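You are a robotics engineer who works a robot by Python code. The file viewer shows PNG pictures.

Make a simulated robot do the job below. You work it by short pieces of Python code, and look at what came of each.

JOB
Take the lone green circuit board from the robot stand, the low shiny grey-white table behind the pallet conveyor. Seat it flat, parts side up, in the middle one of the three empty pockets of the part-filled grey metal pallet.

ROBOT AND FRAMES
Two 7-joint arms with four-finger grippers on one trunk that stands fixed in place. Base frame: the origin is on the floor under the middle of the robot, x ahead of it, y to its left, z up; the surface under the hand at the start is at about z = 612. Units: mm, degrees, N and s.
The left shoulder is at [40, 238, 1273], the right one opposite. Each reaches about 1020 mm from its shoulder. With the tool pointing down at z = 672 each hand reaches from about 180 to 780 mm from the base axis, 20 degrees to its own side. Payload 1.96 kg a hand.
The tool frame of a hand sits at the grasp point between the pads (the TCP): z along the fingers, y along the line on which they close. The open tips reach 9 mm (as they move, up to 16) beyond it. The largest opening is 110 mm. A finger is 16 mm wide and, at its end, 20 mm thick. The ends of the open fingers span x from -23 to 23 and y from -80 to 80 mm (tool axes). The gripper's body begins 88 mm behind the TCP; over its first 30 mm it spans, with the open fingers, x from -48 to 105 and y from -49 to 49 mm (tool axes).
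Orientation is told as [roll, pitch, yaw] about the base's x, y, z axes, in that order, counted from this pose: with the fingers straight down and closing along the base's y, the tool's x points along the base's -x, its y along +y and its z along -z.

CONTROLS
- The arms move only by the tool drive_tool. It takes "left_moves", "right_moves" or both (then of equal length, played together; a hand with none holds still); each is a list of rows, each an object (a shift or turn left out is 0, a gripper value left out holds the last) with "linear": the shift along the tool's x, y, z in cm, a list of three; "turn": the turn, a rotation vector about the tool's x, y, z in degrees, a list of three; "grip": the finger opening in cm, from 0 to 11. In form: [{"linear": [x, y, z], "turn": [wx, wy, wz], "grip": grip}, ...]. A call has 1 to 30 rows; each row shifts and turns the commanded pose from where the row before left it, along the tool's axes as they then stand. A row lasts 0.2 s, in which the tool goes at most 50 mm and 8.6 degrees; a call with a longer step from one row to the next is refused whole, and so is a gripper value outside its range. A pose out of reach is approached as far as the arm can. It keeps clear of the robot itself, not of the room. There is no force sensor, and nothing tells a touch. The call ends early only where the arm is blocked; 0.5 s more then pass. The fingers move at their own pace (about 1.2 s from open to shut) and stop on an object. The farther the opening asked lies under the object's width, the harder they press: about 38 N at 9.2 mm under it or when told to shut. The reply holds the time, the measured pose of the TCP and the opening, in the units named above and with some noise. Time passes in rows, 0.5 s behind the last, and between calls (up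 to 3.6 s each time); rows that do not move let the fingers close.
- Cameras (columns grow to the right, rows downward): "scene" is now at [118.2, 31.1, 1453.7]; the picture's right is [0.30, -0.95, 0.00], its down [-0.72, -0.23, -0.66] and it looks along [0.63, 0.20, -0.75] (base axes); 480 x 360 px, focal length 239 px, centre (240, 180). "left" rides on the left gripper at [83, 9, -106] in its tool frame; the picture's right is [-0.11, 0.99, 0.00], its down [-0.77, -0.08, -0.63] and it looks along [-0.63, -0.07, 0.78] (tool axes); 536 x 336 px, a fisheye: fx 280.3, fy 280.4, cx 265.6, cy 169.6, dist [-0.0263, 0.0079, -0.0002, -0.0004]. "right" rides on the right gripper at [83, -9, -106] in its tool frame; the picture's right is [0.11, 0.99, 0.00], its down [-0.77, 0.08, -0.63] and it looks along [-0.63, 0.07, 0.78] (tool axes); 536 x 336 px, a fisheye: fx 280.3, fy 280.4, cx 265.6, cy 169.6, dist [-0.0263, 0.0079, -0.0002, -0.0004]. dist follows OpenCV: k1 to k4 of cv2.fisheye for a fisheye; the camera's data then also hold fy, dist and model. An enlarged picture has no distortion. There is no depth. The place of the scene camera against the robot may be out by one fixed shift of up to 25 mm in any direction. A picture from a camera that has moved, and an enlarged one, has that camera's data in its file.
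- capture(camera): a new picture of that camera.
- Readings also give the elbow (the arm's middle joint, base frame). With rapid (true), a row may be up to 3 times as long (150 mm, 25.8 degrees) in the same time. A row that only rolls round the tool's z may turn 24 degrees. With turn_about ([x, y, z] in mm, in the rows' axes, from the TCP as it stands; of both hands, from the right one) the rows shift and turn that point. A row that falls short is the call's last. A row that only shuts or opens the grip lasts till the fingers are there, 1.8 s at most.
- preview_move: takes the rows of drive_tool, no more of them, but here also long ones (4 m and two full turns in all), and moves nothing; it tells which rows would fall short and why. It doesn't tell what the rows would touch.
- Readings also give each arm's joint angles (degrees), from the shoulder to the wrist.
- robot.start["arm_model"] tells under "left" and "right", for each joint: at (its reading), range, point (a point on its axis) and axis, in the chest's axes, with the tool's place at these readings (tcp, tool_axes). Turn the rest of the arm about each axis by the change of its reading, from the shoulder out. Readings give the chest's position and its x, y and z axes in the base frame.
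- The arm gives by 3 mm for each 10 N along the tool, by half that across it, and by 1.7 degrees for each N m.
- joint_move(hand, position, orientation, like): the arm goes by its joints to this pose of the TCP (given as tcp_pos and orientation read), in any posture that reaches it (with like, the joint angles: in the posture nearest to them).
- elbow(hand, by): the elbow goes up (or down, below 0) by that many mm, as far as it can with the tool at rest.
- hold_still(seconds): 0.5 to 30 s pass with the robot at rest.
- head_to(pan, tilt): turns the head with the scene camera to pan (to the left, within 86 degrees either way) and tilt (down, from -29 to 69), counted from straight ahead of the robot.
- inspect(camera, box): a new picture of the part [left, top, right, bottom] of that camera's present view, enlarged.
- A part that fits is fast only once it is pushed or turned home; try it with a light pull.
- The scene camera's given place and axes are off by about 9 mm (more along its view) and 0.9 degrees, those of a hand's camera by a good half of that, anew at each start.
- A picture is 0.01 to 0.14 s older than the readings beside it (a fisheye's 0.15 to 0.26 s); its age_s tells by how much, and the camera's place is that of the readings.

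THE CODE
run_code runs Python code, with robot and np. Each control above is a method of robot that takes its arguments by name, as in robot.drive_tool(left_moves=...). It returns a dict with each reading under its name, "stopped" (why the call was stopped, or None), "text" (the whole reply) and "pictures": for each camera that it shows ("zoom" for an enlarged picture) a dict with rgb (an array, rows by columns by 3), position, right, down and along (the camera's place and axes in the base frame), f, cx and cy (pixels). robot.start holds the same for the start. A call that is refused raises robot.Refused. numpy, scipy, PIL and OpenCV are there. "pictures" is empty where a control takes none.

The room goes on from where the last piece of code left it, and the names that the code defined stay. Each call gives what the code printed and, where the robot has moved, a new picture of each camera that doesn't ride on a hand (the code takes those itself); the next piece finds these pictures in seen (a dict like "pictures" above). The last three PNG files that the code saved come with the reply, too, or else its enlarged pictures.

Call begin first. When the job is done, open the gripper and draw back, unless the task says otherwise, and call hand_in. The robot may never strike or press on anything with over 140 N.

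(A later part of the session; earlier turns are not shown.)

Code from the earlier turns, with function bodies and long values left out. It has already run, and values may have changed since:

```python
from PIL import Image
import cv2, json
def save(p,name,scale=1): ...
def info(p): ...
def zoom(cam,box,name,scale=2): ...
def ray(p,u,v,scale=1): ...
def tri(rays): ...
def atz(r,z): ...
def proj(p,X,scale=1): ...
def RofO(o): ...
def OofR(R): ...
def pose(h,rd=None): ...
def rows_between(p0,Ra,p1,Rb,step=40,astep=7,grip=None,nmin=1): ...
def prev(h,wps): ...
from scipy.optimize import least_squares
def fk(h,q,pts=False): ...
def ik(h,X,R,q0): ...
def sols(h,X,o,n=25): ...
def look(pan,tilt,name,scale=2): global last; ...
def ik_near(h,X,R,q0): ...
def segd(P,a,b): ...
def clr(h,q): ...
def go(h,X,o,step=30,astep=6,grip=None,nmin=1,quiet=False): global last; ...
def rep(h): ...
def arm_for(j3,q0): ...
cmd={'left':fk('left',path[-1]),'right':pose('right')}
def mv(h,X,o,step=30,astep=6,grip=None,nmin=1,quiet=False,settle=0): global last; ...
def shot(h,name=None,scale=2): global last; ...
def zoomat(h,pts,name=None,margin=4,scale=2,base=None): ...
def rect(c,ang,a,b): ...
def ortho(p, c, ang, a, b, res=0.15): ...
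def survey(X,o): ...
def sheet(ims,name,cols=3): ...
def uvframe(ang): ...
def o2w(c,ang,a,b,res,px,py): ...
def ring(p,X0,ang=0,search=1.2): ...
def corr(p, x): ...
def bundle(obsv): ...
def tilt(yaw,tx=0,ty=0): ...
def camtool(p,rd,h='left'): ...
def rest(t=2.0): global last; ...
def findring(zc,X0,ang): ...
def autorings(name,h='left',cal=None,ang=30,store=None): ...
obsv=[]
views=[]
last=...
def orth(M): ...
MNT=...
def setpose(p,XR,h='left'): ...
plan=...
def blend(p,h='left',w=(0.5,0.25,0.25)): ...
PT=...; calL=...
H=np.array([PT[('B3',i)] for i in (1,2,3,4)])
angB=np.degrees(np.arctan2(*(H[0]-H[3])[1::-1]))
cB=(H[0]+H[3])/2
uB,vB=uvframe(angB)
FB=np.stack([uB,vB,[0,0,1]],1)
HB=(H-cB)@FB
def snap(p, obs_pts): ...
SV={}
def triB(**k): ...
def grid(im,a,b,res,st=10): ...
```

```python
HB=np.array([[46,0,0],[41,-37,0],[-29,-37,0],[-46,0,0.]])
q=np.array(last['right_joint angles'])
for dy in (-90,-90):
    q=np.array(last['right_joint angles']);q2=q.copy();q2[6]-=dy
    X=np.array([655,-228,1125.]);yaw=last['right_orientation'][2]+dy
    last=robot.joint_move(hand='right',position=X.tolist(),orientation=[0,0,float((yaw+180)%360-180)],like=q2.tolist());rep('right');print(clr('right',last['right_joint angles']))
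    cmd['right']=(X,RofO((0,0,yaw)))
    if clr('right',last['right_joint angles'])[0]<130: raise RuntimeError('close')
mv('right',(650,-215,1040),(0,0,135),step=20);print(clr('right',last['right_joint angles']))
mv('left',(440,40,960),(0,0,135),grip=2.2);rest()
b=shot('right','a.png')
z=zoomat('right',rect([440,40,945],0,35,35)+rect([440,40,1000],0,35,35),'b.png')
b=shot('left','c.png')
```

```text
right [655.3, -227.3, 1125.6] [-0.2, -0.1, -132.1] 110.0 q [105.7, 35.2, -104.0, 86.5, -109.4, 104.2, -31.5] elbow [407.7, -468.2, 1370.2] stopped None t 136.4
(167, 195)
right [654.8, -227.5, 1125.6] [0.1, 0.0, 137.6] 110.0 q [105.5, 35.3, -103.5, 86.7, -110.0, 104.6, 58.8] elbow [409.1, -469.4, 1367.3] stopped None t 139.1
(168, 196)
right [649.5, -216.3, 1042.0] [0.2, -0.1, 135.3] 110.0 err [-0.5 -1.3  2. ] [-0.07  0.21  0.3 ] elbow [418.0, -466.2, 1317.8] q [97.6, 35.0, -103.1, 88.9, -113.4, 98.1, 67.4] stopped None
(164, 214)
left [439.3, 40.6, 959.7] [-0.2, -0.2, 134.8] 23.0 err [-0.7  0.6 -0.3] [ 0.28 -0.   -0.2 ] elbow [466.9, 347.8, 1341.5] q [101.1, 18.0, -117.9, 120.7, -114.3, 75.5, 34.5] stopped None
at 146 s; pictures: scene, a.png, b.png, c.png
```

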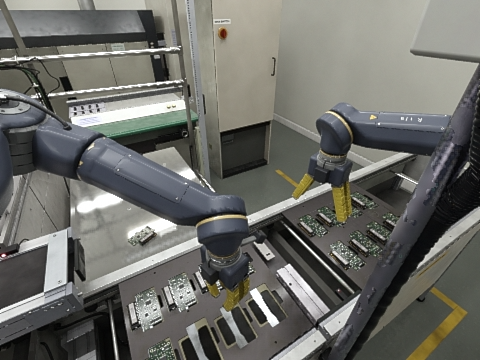

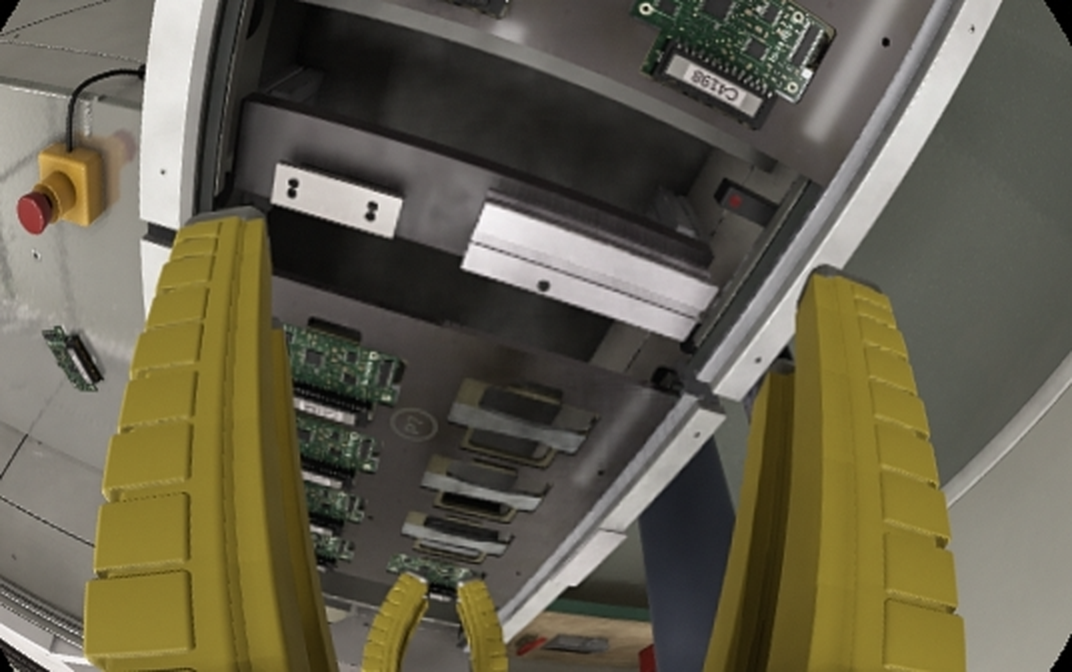

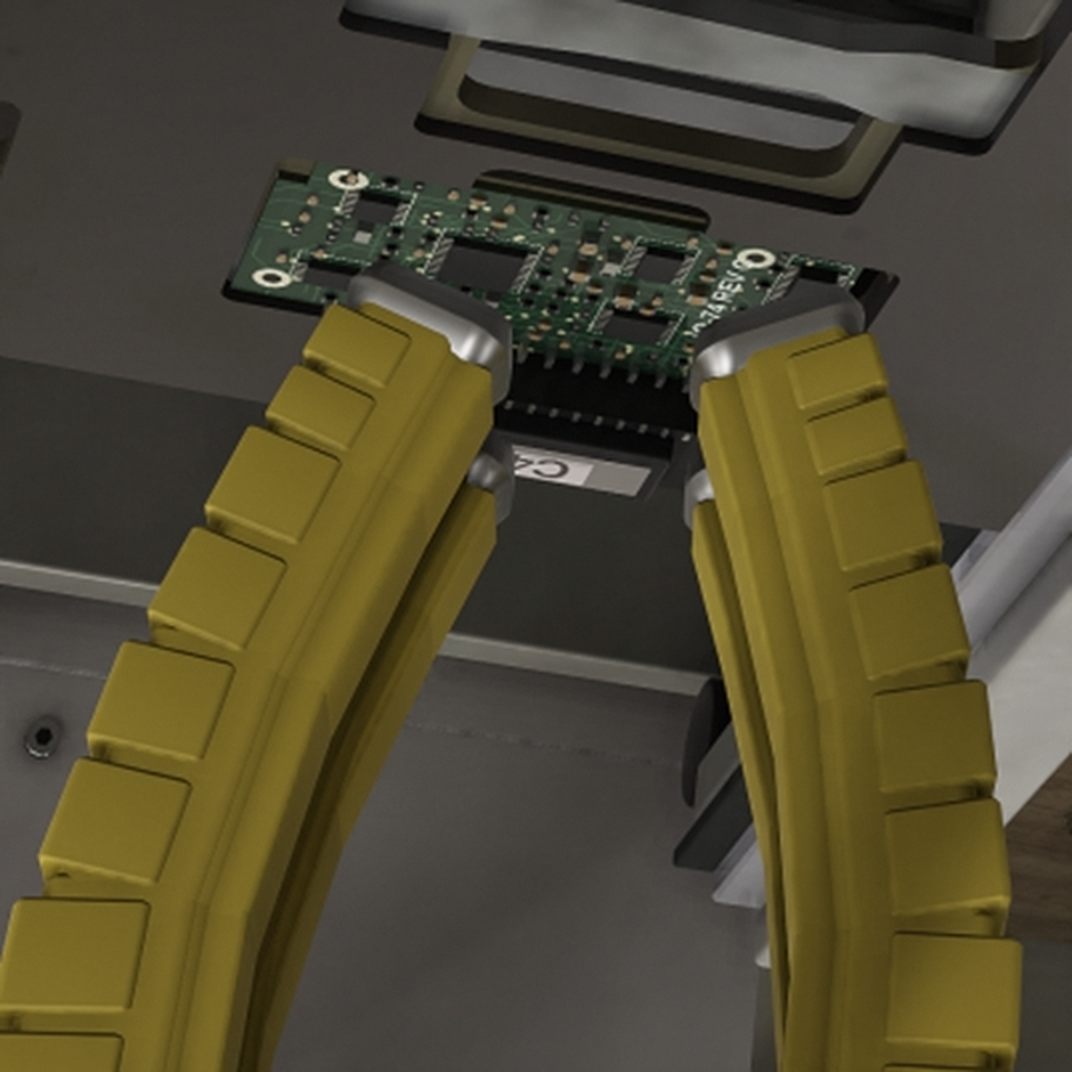

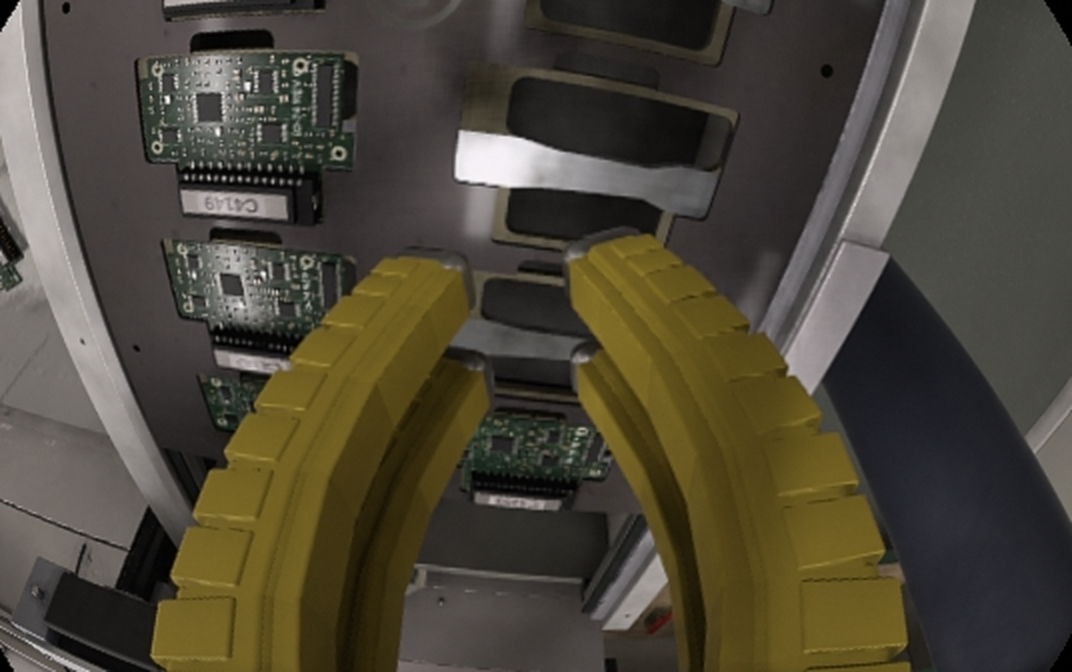

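```python
def grip(h,g,n=1):
    global last
    last=robot.drive_tool(**{h+'_moves':[{'grip':g}]*n});return last[h+'_opening']
def shot(h,name=None,scale=2):
    p=robot.capture(camera=h)['pictures'][h];p['tcp']=pose(h);setpose(p,cmd[h],h);blend(p,h)
    if name: save(p,name,scale)
    return p
def zoomat(h,pts,name=None,margin=4,scale=2,base=None):
    base=base or robot.capture(camera=h)['pictures'][h]
    uv=proj(base,np.array(pts,float));H_,W_=base['rgb'].shape[:2]
    lo=np.maximum(uv.min(0)-margin,0);hi=np.minimum(uv.max(0)+margin,[W_,H_])
    if (hi-lo).min()<8: return None
    return zbox(h,[int(lo[0]),int(lo[1]),int(hi[0]),int(hi[1])],name,scale)
def zbox(h,box,name=None,scale=2):
    z=robot.inspect(camera=h,box=box)['pictures']['zoom']
    if h!='scene': z['tcp']=pose(h);setpose(z,cmd[h],h);blend(z,h)
    if name: save(z,name,scale)
    return z
mv('right',(650,-215,1040),tilt(132,0,-25),step=20);print(clr('right',last['right_joint angles']))
mv('left',(450,40,990),(0,0,130),grip=6.8);rest()
b=shot('right','a.png')
zr=zoomat('right',rect([450,40,970],130,30,60)+rect([450,40,1010],130,30,60),'b.png')
b=shot('left','c.png');rep('left')
```

```text
right [649.8, -214.0, 1039.9] [-0.3, -25.2, 132.5] 110.0 err [-0.2  1.  -0.1] [ 0.33 -0.07  0.37] elbow [420.9, -464.8, 1279.3] q [91.7, 35.0, -97.4, 72.1, -94.7, 105.1, 49.4] stopped None
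(163, 230)
left [449.2, 40.3, 988.5] [-0.1, -0.2, 130.0] 68.9 err [-0.8  0.3 -1.5] [ 0.22  0.05 -0.  ] elbow [459.6, 351.4, 1365.1] q [104.3, 18.6, -116.5, 120.0, -110.2, 76.5, 26.5] stopped None
left [449.3, 40.2, 988.5] [-0.1, -0.1, 130.1] 68.5 q [104.3, 18.6, -116.5, 120.0, -110.2, 76.4, 26.6] elbow [459.6, 351.4, 1365.1] stopped None t 149.9
at 150 s; pictures: scene, a.png, b.png, c.png
```

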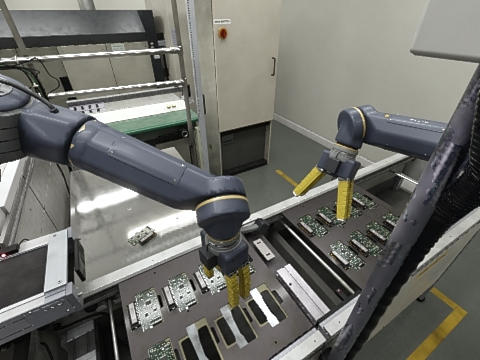

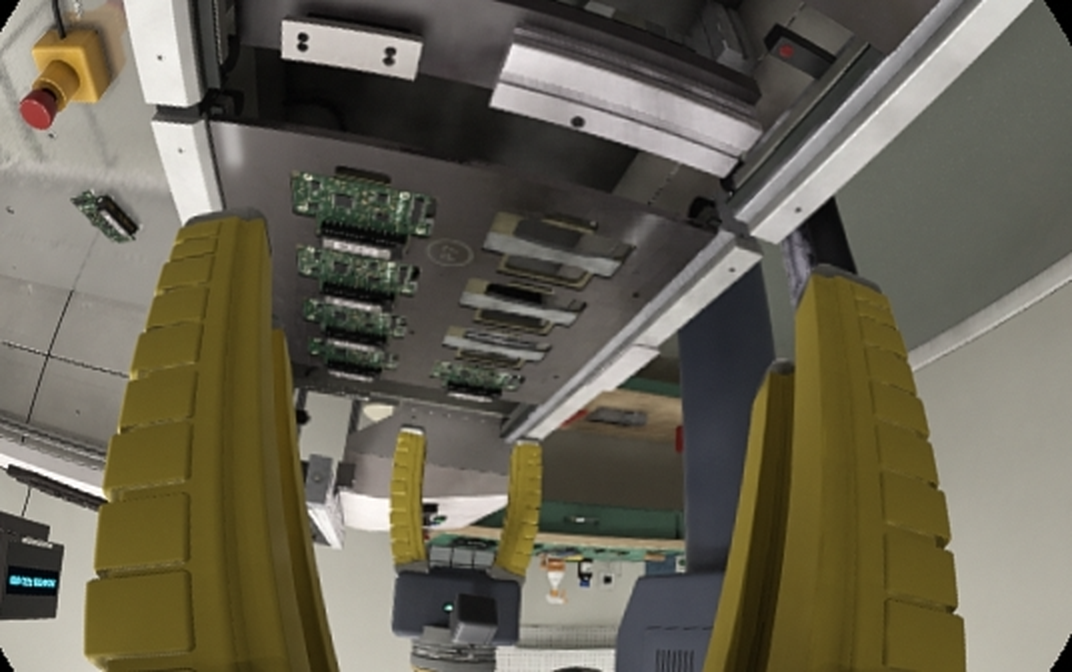

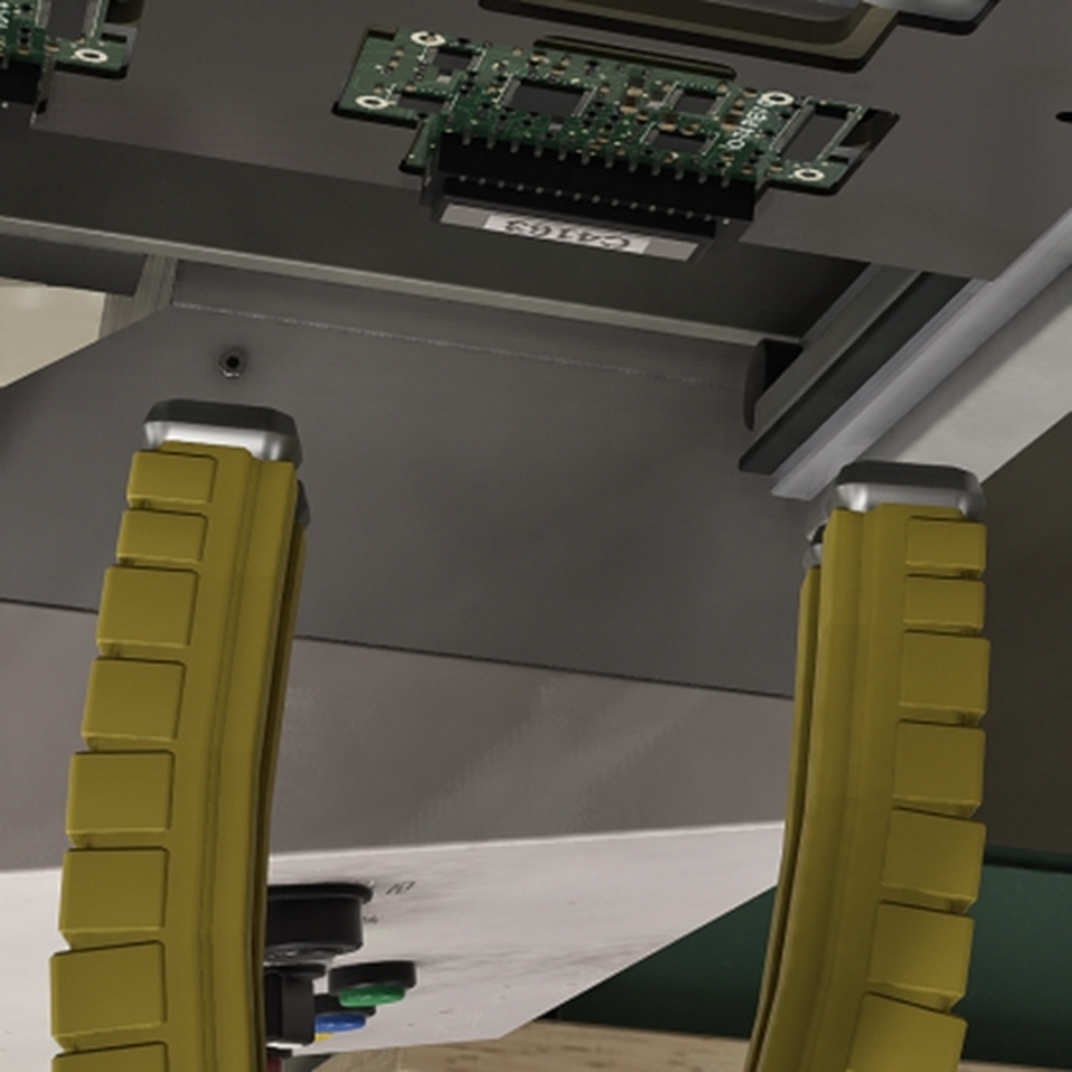

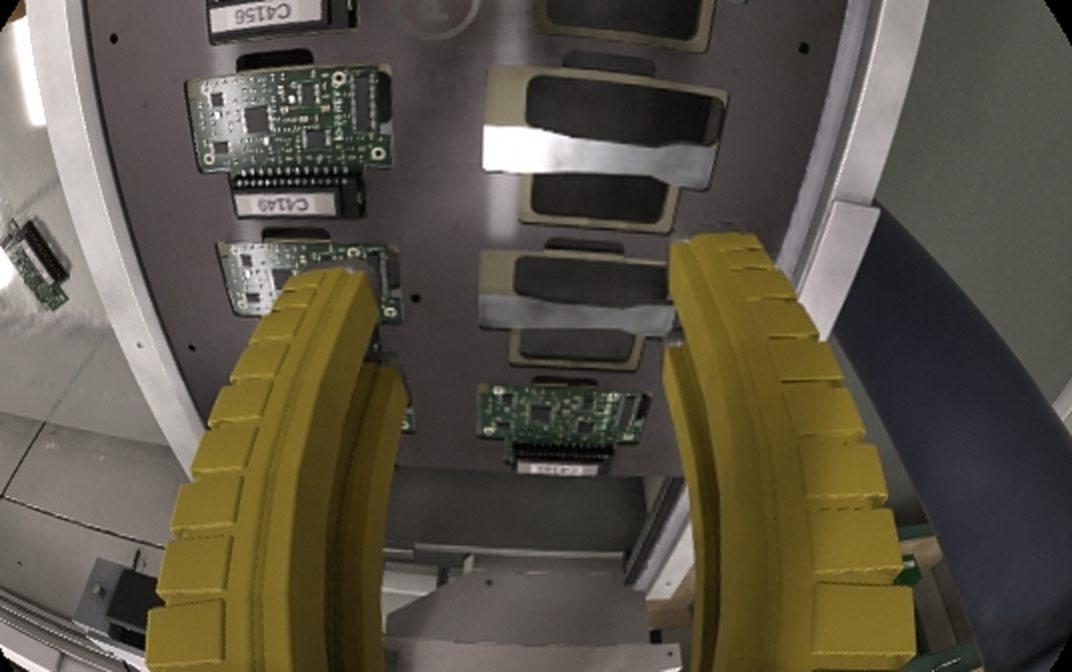

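```python
zl1=zbox('left',[130,120,220,210],'a.png')
zl2=zbox('left',[320,105,410,195],'b.png')
PT.update({('B5',i+1):x for i,x in enumerate([atz(ray(corr(b,calL),*q,2),849.4) for q in [(484,425),(488,393),(612,399),(632,436)]])})
z5=zoomat('left',[PT[('B5',i)] for i in (1,2,3,4)],'c.png',margin=10,base=corr(b,calL))
for i in (1,2,3,4):
    uv,rr,s=findring(corr(z5,calL),PT[('B5',i)],30);PT[('B5',i)]=atz(ray(corr(z5,calL),*uv),849.4);print(i,PT[('B5',i)],rr,s)
```

```text
1 [370.52 204.9  849.4 ] 2.869032599764945 16.611122
2 [387.28 180.35 849.4 ] 3.2433253079213515 16.34655
3 [318.77 141.08 849.4 ] 3.178031007405293 52.01413
4 [285.47 164.16 849.4 ] 3.165374487657073 68.560425
at 150 s; pictures: a.png, b.png, c.png
```

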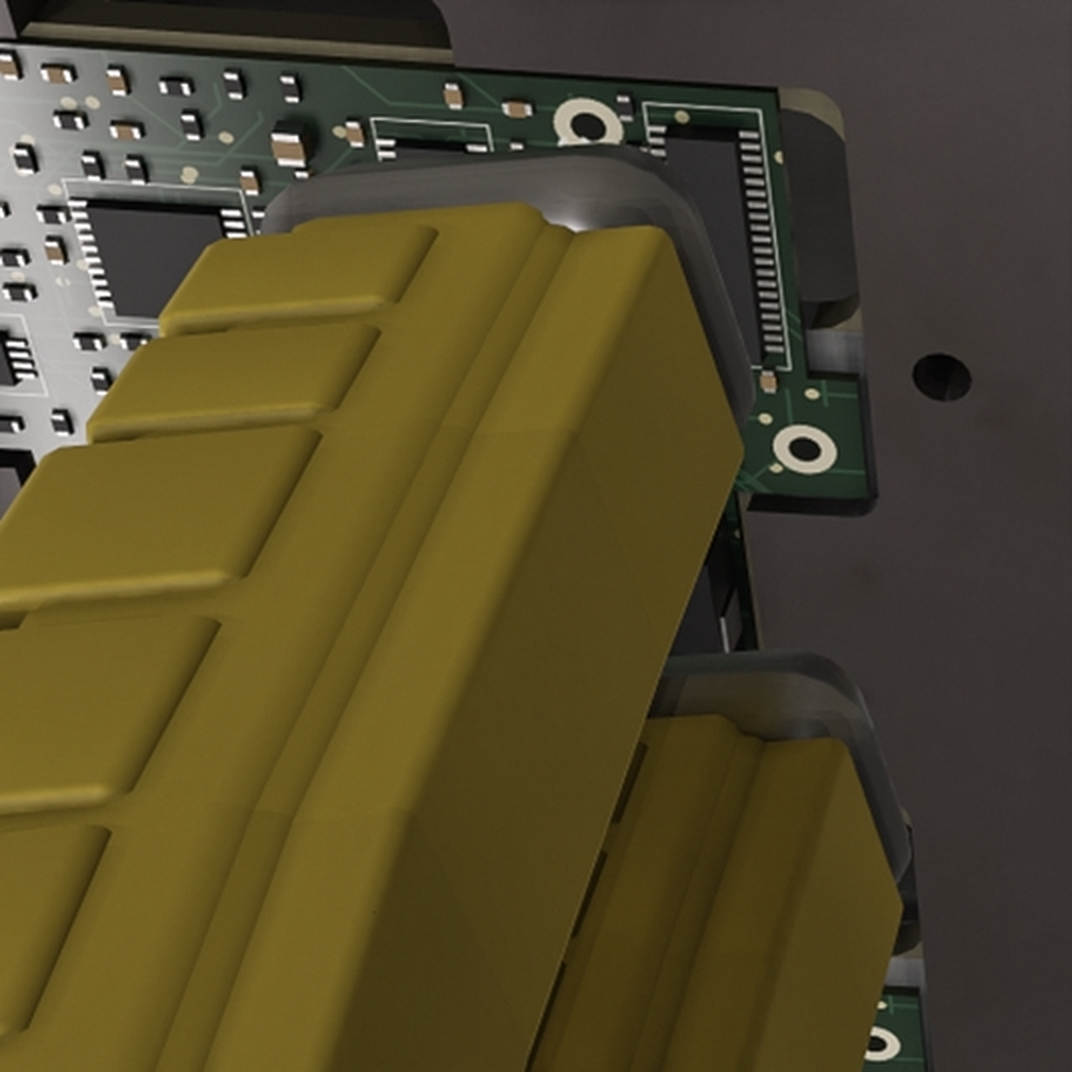

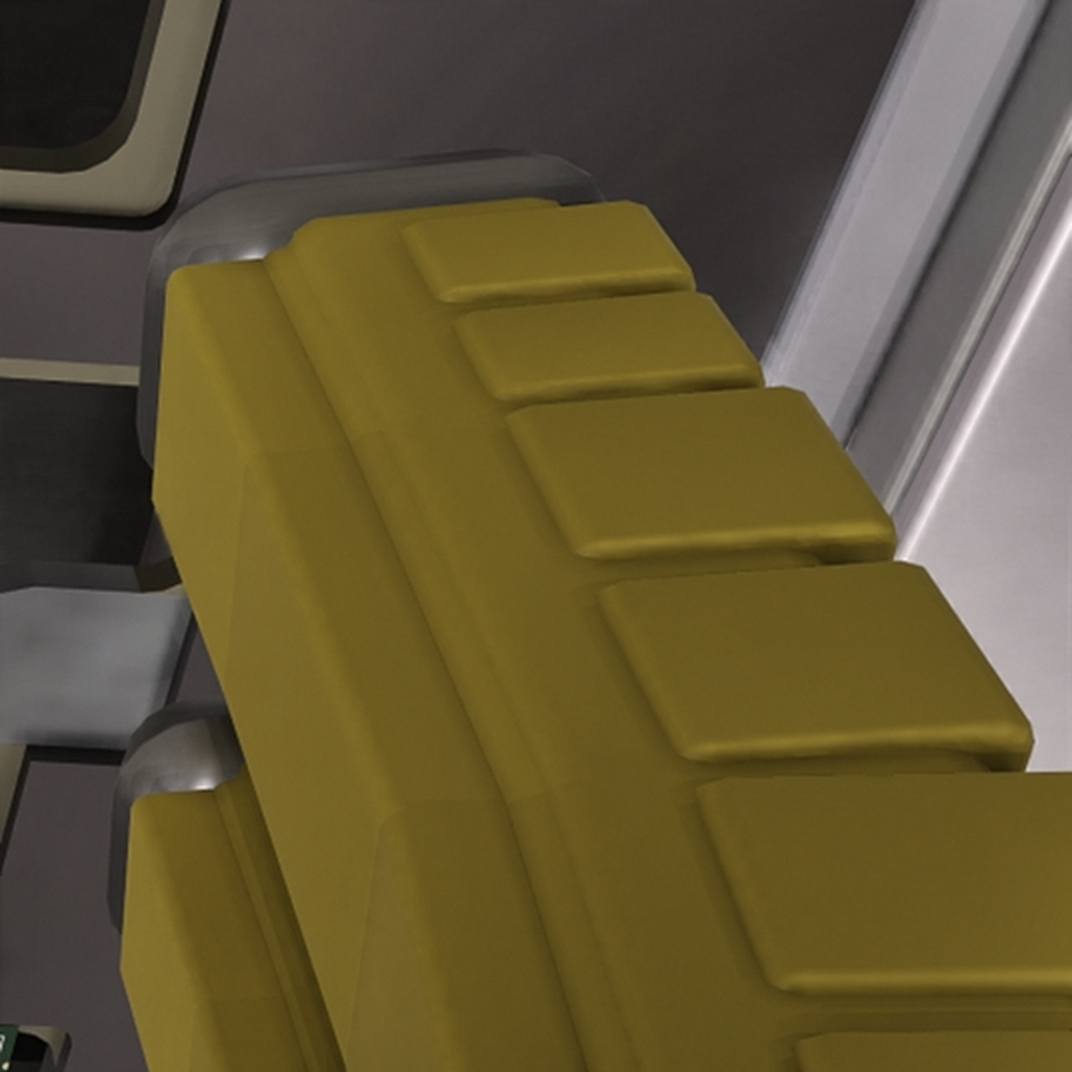

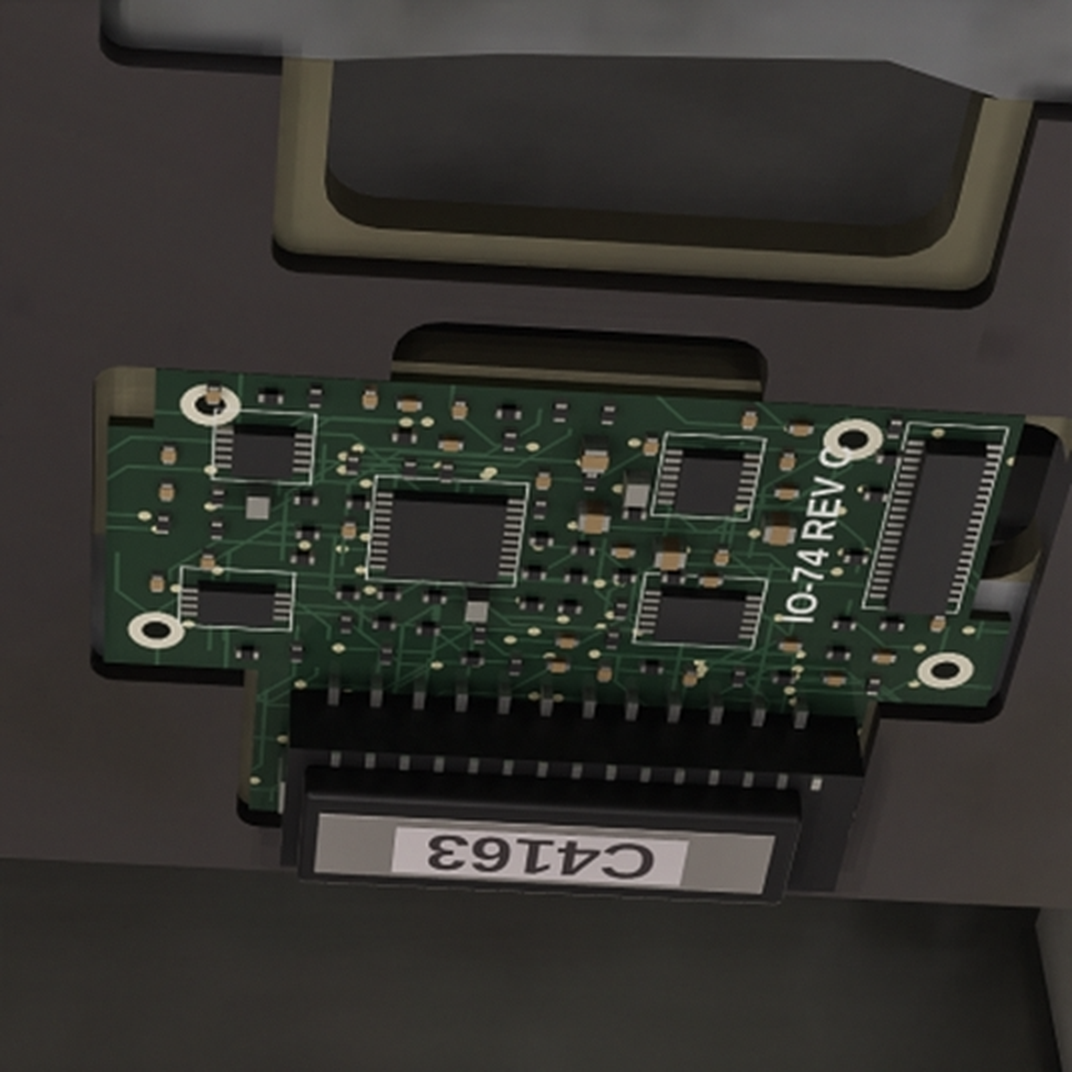

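```python
z5c=corr(z5,calL)
for i,q in zip((1,2,3,4),[(156,630),(211,405),(853,439),(945,670)]): PT[('B5',i)]=atz(ray(z5c,*q,2),849.4)
H5=np.array([PT[('B5',i)] for i in (1,2,3,4)]);print(H5,np.linalg.norm(H5[0]-H5[3]))
def snap2(p,obs_pts,st=5,sr=0.5):
    def f(x):
        q=corr(p,x);return np.r_[np.concatenate([np.cross(X-ray(q,*uv)[0],ray(q,*uv)[1]) for X,uv in obs_pts])/0.15,x[:3]/st,x[3:]/sr]
    s=least_squares(f,np.zeros(6));print('snap',s.x,s.cost);return corr(p,s.x)
h2=lambda q:((q[0]+.5)/2-.5,(q[1]+.5)/2-.5)
zrs=snap2(zr,[(H5[i],h2(q)) for i,q in enumerate([(371,102),(428,38),(777,98),(808,175)])])
XT,RT=zl1['est']
def T(X): return RT.T@(X-XT)
a_,b_=corr(zl1,calL),corr(zl2,calL)
for nm,zl,q,qr in [('L pad corner',a_,(668,230),(293,463)),('L block1',a_,(436,228),(215,458)),('L block3',a_,(320,430),(198,570)),('R pad corner',b_,(172,270),(830,512)),('R block1',b_,(404,227),(908,519)),('R block3',b_,(510,412),(903,633))]:
    X,e=tri([ray(zl,*q,2),ray(zrs,*qr,2)]);print(nm,T(X),e[0])
def onx(p,q,x):
    o,d=ray(p,*q,2);o=T(o);d=RT.T@d;return o+d*(x-o[0])/d[0]
for q in [(293,463),(172,400),(272,408),(298,440),(830,512),(858,463),(955,465),(836,490)]: print(q,onx(zrs,q,21.5))
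print('left cam only')
for zl,q,x in [(a_,(668,230),22.5),(a_,(843,741),-7.5),(a_,(742,450),7.5),(a_,(902,908),-22.5),(b_,(172,270),22.5),(b_,(134,798),-7.5),(b_,(153,497),7.5),(b_,(121,965),-22.5)]: print(onx(zl,q,x))
```

```text
[[364.72 210.43 849.4 ]
 [378.94 176.32 849.4 ]
 [318.76 141.03 849.4 ]
 [285.5  164.13 849.4 ]] 91.7529980683149
snap [-5.63  2.74 13.03  0.58  0.22 -0.47] 6.250562052655749
L pad corner [ 20.39 -35.43   6.89] 0.08182832474024052
L block1 [ 21.82 -45.05   6.24] 0.056621964602665546
L block3 [ 21.71 -45.16  -8.19] 0.21047804729971012
R pad corner [21.16 33.63  6.57] 0.09108952308701426
R block1 [22.46 43.46  6.26] 0.12651595450044473
R block3 [22.5  43.6  -8.53] 0.13789675433275733
(293, 463) [ 21.5  -35.27   6.61]
(172, 400) [ 21.5  -51.48  13.37]
(272, 408) [ 21.5  -38.88  13.52]
(298, 440) [ 21.5  -35.06   9.65]
(830, 512) [21.5  33.51  6.5 ]
(858, 463) [21.5  36.75 13.31]
(955, 465) [21.5  49.5  14.23]
(836, 490) [21.5  34.1   9.46]
left cam only
[ 22.5  -34.02   3.27]
[ -7.5  -34.43   4.59]
[  7.5  -36.13   8.36]
[-22.5  -35.73   8.09]
[22.5  33.18  4.26]
[-7.5  33.52  5.2 ]
[ 7.5  34.29  9.29]
[-22.5   34.41   8.97]
at 150 s; pictures: none, as the robot has not moved
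```

```python
mv('left',(560,130,1050),(0,0,175),grip=8.4)
mv('left',(730,310,1040),(0,0,233));rest()
b=shot('left','a.png')
s5=look(32,42,'b.png')
```

```text
left [560.4, 128.3, 1051.1] [0.1, -0.2, 175.0] 85.2 err [ 0.4 -1.7  1.1] [-0.08  0.21  0.  ] elbow [423.4, 428.0, 1383.8] q [108.3, 29.2, -115.1, 106.0, -102.3, 84.0, 41.8] stopped None
left [731.1, 307.8, 1040.3] [-0.4, -0.1, -126.9] 85.2 err [ 1.1 -2.2  0.3] [0.16 0.38 0.1 ] elbow [426.1, 446.3, 1341.7] q [102.3, 31.9, -117.1, 66.3, -98.7, 91.0, 55.7] stopped None
b.png {'position': [114.8, 59.2, 1466.5], 'right': [0.5292, -0.8485, 0.0], 'down': [-0.5669, -0.3535, -0.7441], 'along': [0.6314, 0.3937, -0.6681], 'f': 239.3, 'cx': 240.0, 'cy': 180.0, 'age_s': 0.046}
at 158 s; pictures: scene, a.png, b.png
```

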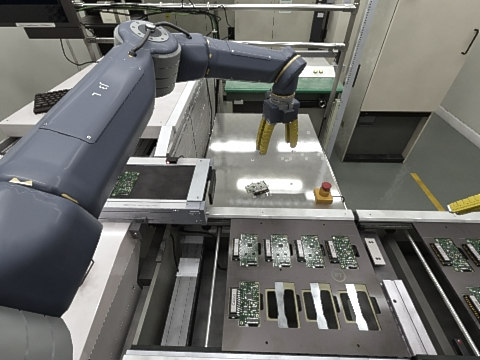

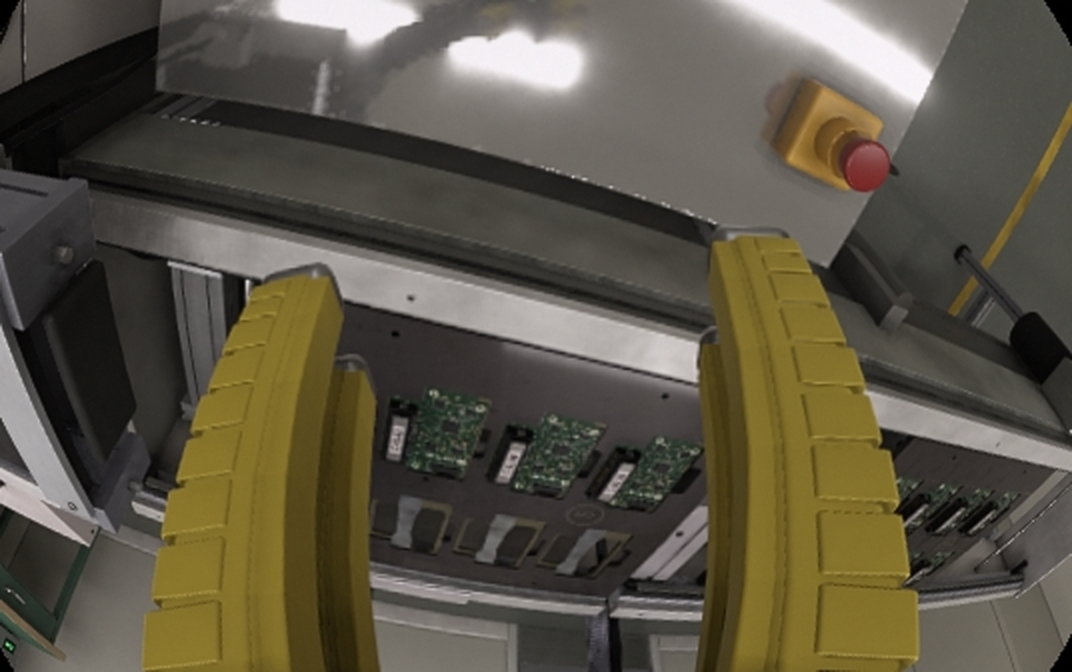

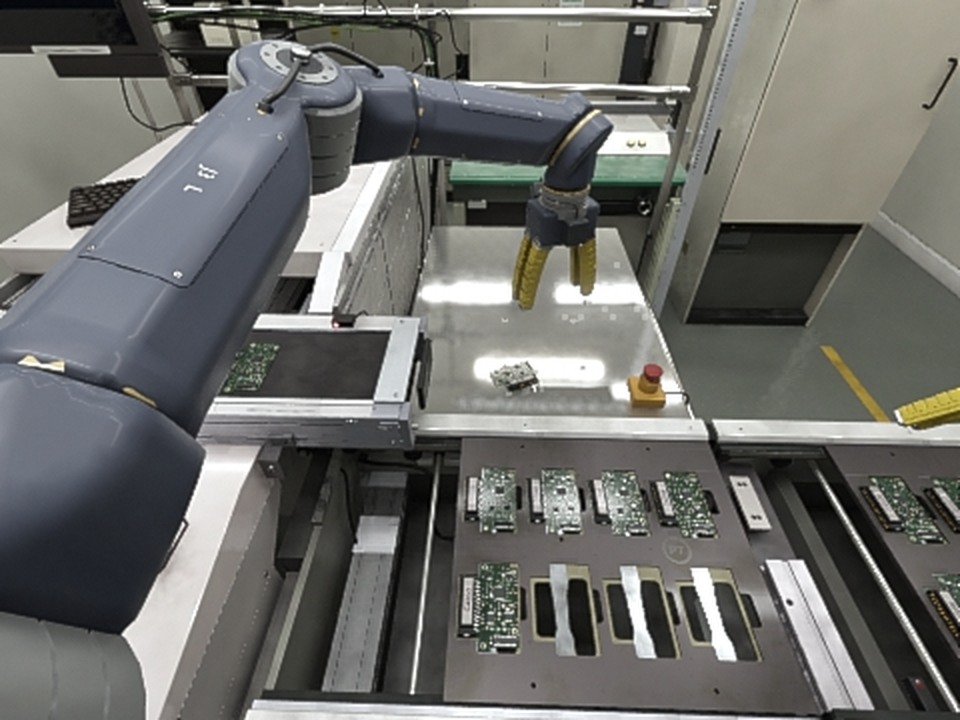

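```python
print('belt corner',tri([ray(corr(b,calL),88,181,2),ray(s5,422,319,2)]),tri([ray(corr(b,calL),112,533,2),ray(s5,410,420,2)]))
mv('left',(785,375,960),(0,0,233));rest()
b=shot('left','a.png')
```

```text
belt corner (array([609.68, 467.18, 974.76]), [17.089914918601107, 17.089914918601373]) (array([ 406.9 ,  351.77, 1007.27]), [5.14441558098832, 5.144415580988301])
left [783.8, 376.5, 960.7] [-0.3, 0.0, -127.0] 85.2 err [-1.2  1.5  0.7] [ 0.18  0.24 -0.  ] elbow [451.0, 405.0, 1268.5] q [91.2, 26.1, -116.4, 39.8, -95.3, 89.3, 37.3] stopped None
at 161 s; pictures: scene, a.png
```

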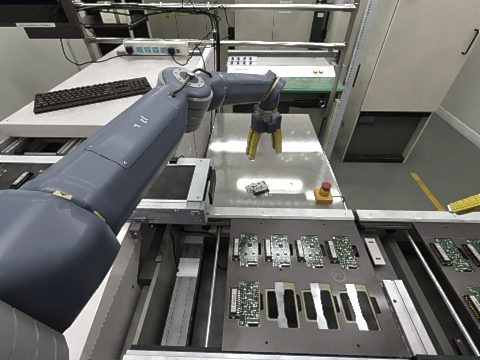

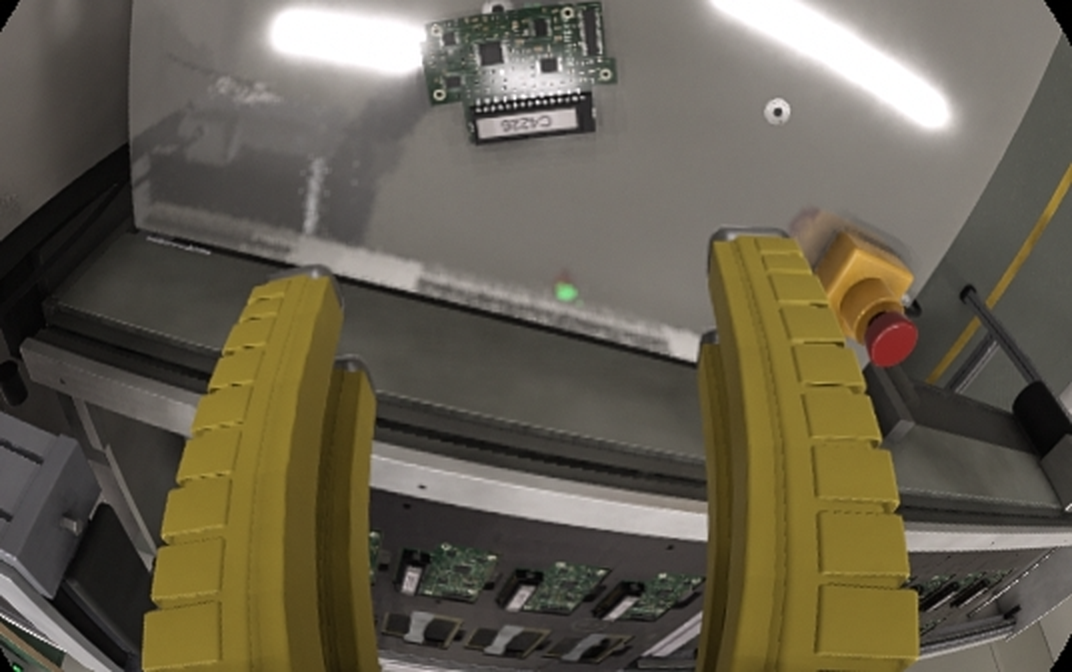

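```python
def fitflat(pairs,x0):
    # pairs: (calibrated picture, board-frame point, uv); flat board: x,y,z,angle
    def f(x):
        u,v=uvframe(x[3]);F=np.stack([u,v,[0,0,1]],1)
        return np.concatenate([np.cross(x[:3]+F@P-ray(p,*uv)[0],ray(p,*uv)[1]) for p,P,uv in pairs])
    s=least_squares(f,x0);return s.x,np.abs(s.fun).max()
def b2w(x,P):
    u,v=uvframe(x[3]);return x[:3]+np.array(P,float)@np.stack([u,v,[0,0,1]],0)
bc=corr(b,calL)
xb,e=fitflat([(bc,HB[i],h2(q)) for i,q in enumerate([(439,95),(436,31),(567,13),(605,74)])],np.array([780,390,770,143.]));print(xb,e)
OUT=np.array([[-52,6,0],[-38,6,0],[-38,32,0],[34,32,0],[34,6,0],[52,6,0],[52,-33,0],[47,-33,0],[47,-42,0],[-47,-42,0],[-47,-9,0],[-52,-9,0]],float)
def measure_board(xb,name=None):
    b=shot('left');z=zoomat('left',b2w(xb,OUT),name,margin=6,base=corr(b,calL));zc=corr(z,calL);pairs=[];out=[]
    for i in range(4):
        X0=b2w(xb,HB[i]);uv=proj(zc,X0)[0];ub=proj(corr(b,calL),X0)[0]
        if min(uv)<12 or max(uv)>524 or not(5<ub[0]<531 and 5<ub[1]<331): continue
        uv,rr,s=findring(zc,X0,xb[3]);out.append((i+1,round(float(rr),2),round(s)))
        if s>45: pairs.append((zc,HB[i],uv))
    x,e=fitflat(pairs,xb);print(out,x,round(e,2));return x,pairs,zc
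xb,pairs,zc=measure_board(xb,'a.png')
G=b2w(xb,[-3,20,16]);print(G)
q=ik_near('left',G,RofO((0,0,xb[3]+90)),last['left_joint angles']);print(q,fk('left',q)[0],np.array(fk('left',q,True)[2]))
p_,R_=cmd['left'];print(robot.preview_move(left_moves=rows_between(p_,R_,G,RofO((0,0,xb[3]+90)),20))['text'])
```

```text
[790.09 389.59 752.52 144.83] 0.17672461265095762
[(1, 3.17, 68), (2, 3.16, 49), (3, 3.18, 64), (4, 3.17, 67)] [790.43 389.08 753.2  144.72] 0.03
[781.33 371.02 769.2 ]
[  75.44   17.07 -116.1    11.42  -89.1    73.99   30.88] [805.11 435.48 825.56] [[  40.2   161.9  1273.1 ]
 [  40.2   239.1  1273.1 ]
 [ 162.99  278.11 1241.2 ]
 [ 454.35  340.66 1150.45]
 [ 558.5   383.43 1128.23]
 [ 776.93  410.99 1050.38]
 [ 783.78  416.85  996.12]]
left hand would fall short: row 9, 10 (row 9: the arm is stretched; short by 20.0 mm and 0.0 degrees; no clear posture reaches the last pose from here; it does with the tool turned by [5.0, -30.0, 0.0] degrees about the base axes)
at 161 s; pictures: scene, a.png
```

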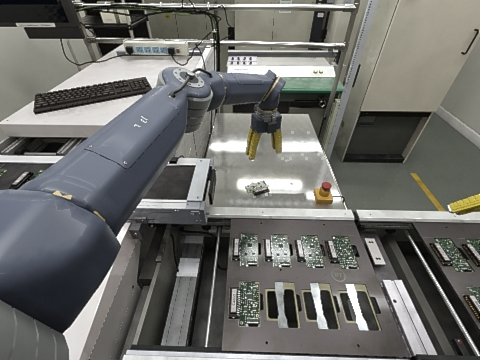

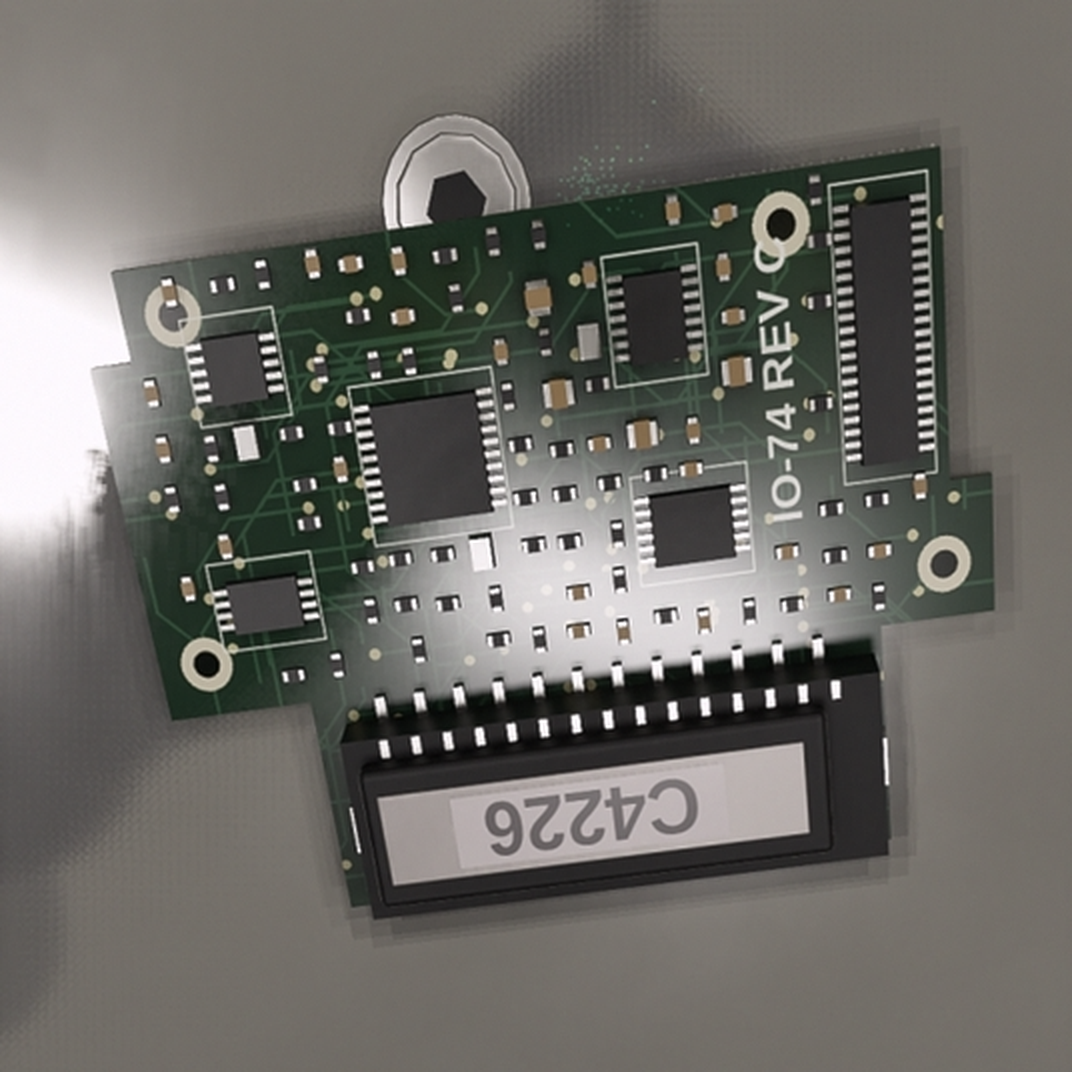

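```python
for j4 in (2,5,10,15,20,25,30):
    q=np.array(last['left_joint angles']);q[3]=j4;P=fk('left',q,True)[2];print(j4,np.linalg.norm(P[5]-P[1]).round(1),end='; ')
print()
for th in (5,6,7,8,9):
    R=tilt(xb[3]+90,0,th)
    Xg=b2w(xb,[-3,20,5])-R@np.array([0,0,10.])
    Wp=Xg-R[:,2]*228
    print(th,Xg,R[:,2],np.linalg.norm(Wp-[40.2,239.1,1273.1]).round(1),robot.preview_move(left_moves=rows_between(p_,R_,Xg-[0,0,3],R,10))['text'])
```

```text
2 786.9; 5 788.0; 10 788.7; 15 787.9; 20 785.6; 25 781.9; 30 776.7; 
5 [780.82 370.31 768.16] [ 0.05  0.07 -1.  ] 788.7 every row is in reach
6 [780.72 370.17 768.15] [ 0.06  0.09 -0.99] 786.1 every row is in reach
7 [780.62 370.02 768.13] [ 0.07  0.1  -0.99] 783.6 every row is in reach
8 [780.52 369.88 768.11] [ 0.08  0.11 -0.99] 781.2 every row is in reach
9 [780.42 369.74 768.08] [ 0.09  0.13 -0.99] 778.8 every row is in reach
at 161 s; pictures: scene
```

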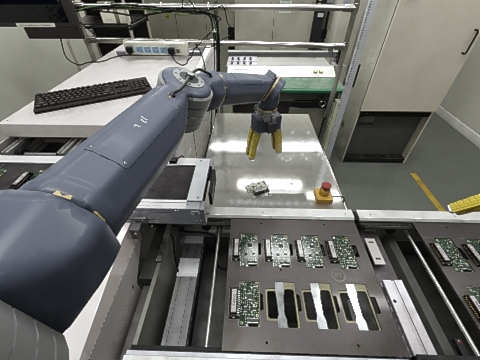

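```python
def grasp_pose(xb,th,hc):
    R=tilt(xb[3]+90,0,th);return b2w(xb,[-3,20,hc])-R@np.array([0,-0.9,10.]),R
Xg,Rg=grasp_pose(xb,7,5.7)
mv('left',Xg+[0,0,80],Rg,step=20,grip=8.0);rest()
xb,pairs,zc=measure_board(xb)
print(robot.elbow(hand='left',by=25)['left_elbow']);rest(1)
Xg,Rg=grasp_pose(xb,7,5.7)
mv('left',Xg+[0,0,35],Rg,step=15);rest()
xb,pairs,zc=measure_board(xb);shot('left','a.png')
zoomat('right',rect(Xg+[0,0,-20],0,55,55)+rect(Xg+[0,0,50],0,55,55),'b.png')
zbox('scene',[150,90,310,210],'c.png');
```

```text
left [781.9, 371.6, 849.7] [-0.1, 7.0, -125.4] 80.9 err [0.54 2.1  0.87] [ 0.06  0.08 -0.11] elbow [448.7, 393.6, 1205.4] q [82.7, 24.7, -116.1, 41.6, -100.1, 74.9, 51.2] stopped None
[(1, 3.14, 68), (2, 3.15, 40), (3, 3.16, 67), (4, 3.16, 70)] [788.52 389.93 752.5  144.86] 0.01
[448.9, 397.4, 1207.7]
left [779.6, 371.2, 805.0] [0.0, 7.0, -125.4] 80.9 err [0.1  0.86 1.87] [ 0.    0.   -0.26] elbow [447.7, 374.5, 1170.1] q [78.1, 21.8, -115.5, 34.5, -98.0, 72.1, 48.6] stopped None
[(1, 3.14, 68), (2, 2.83, 24), (3, 3.15, 67), (4, 3.15, 70)] [787.8  390.35 751.57 144.89] 0.01
at 170 s; pictures: scene, a.png, b.png, c.png
```

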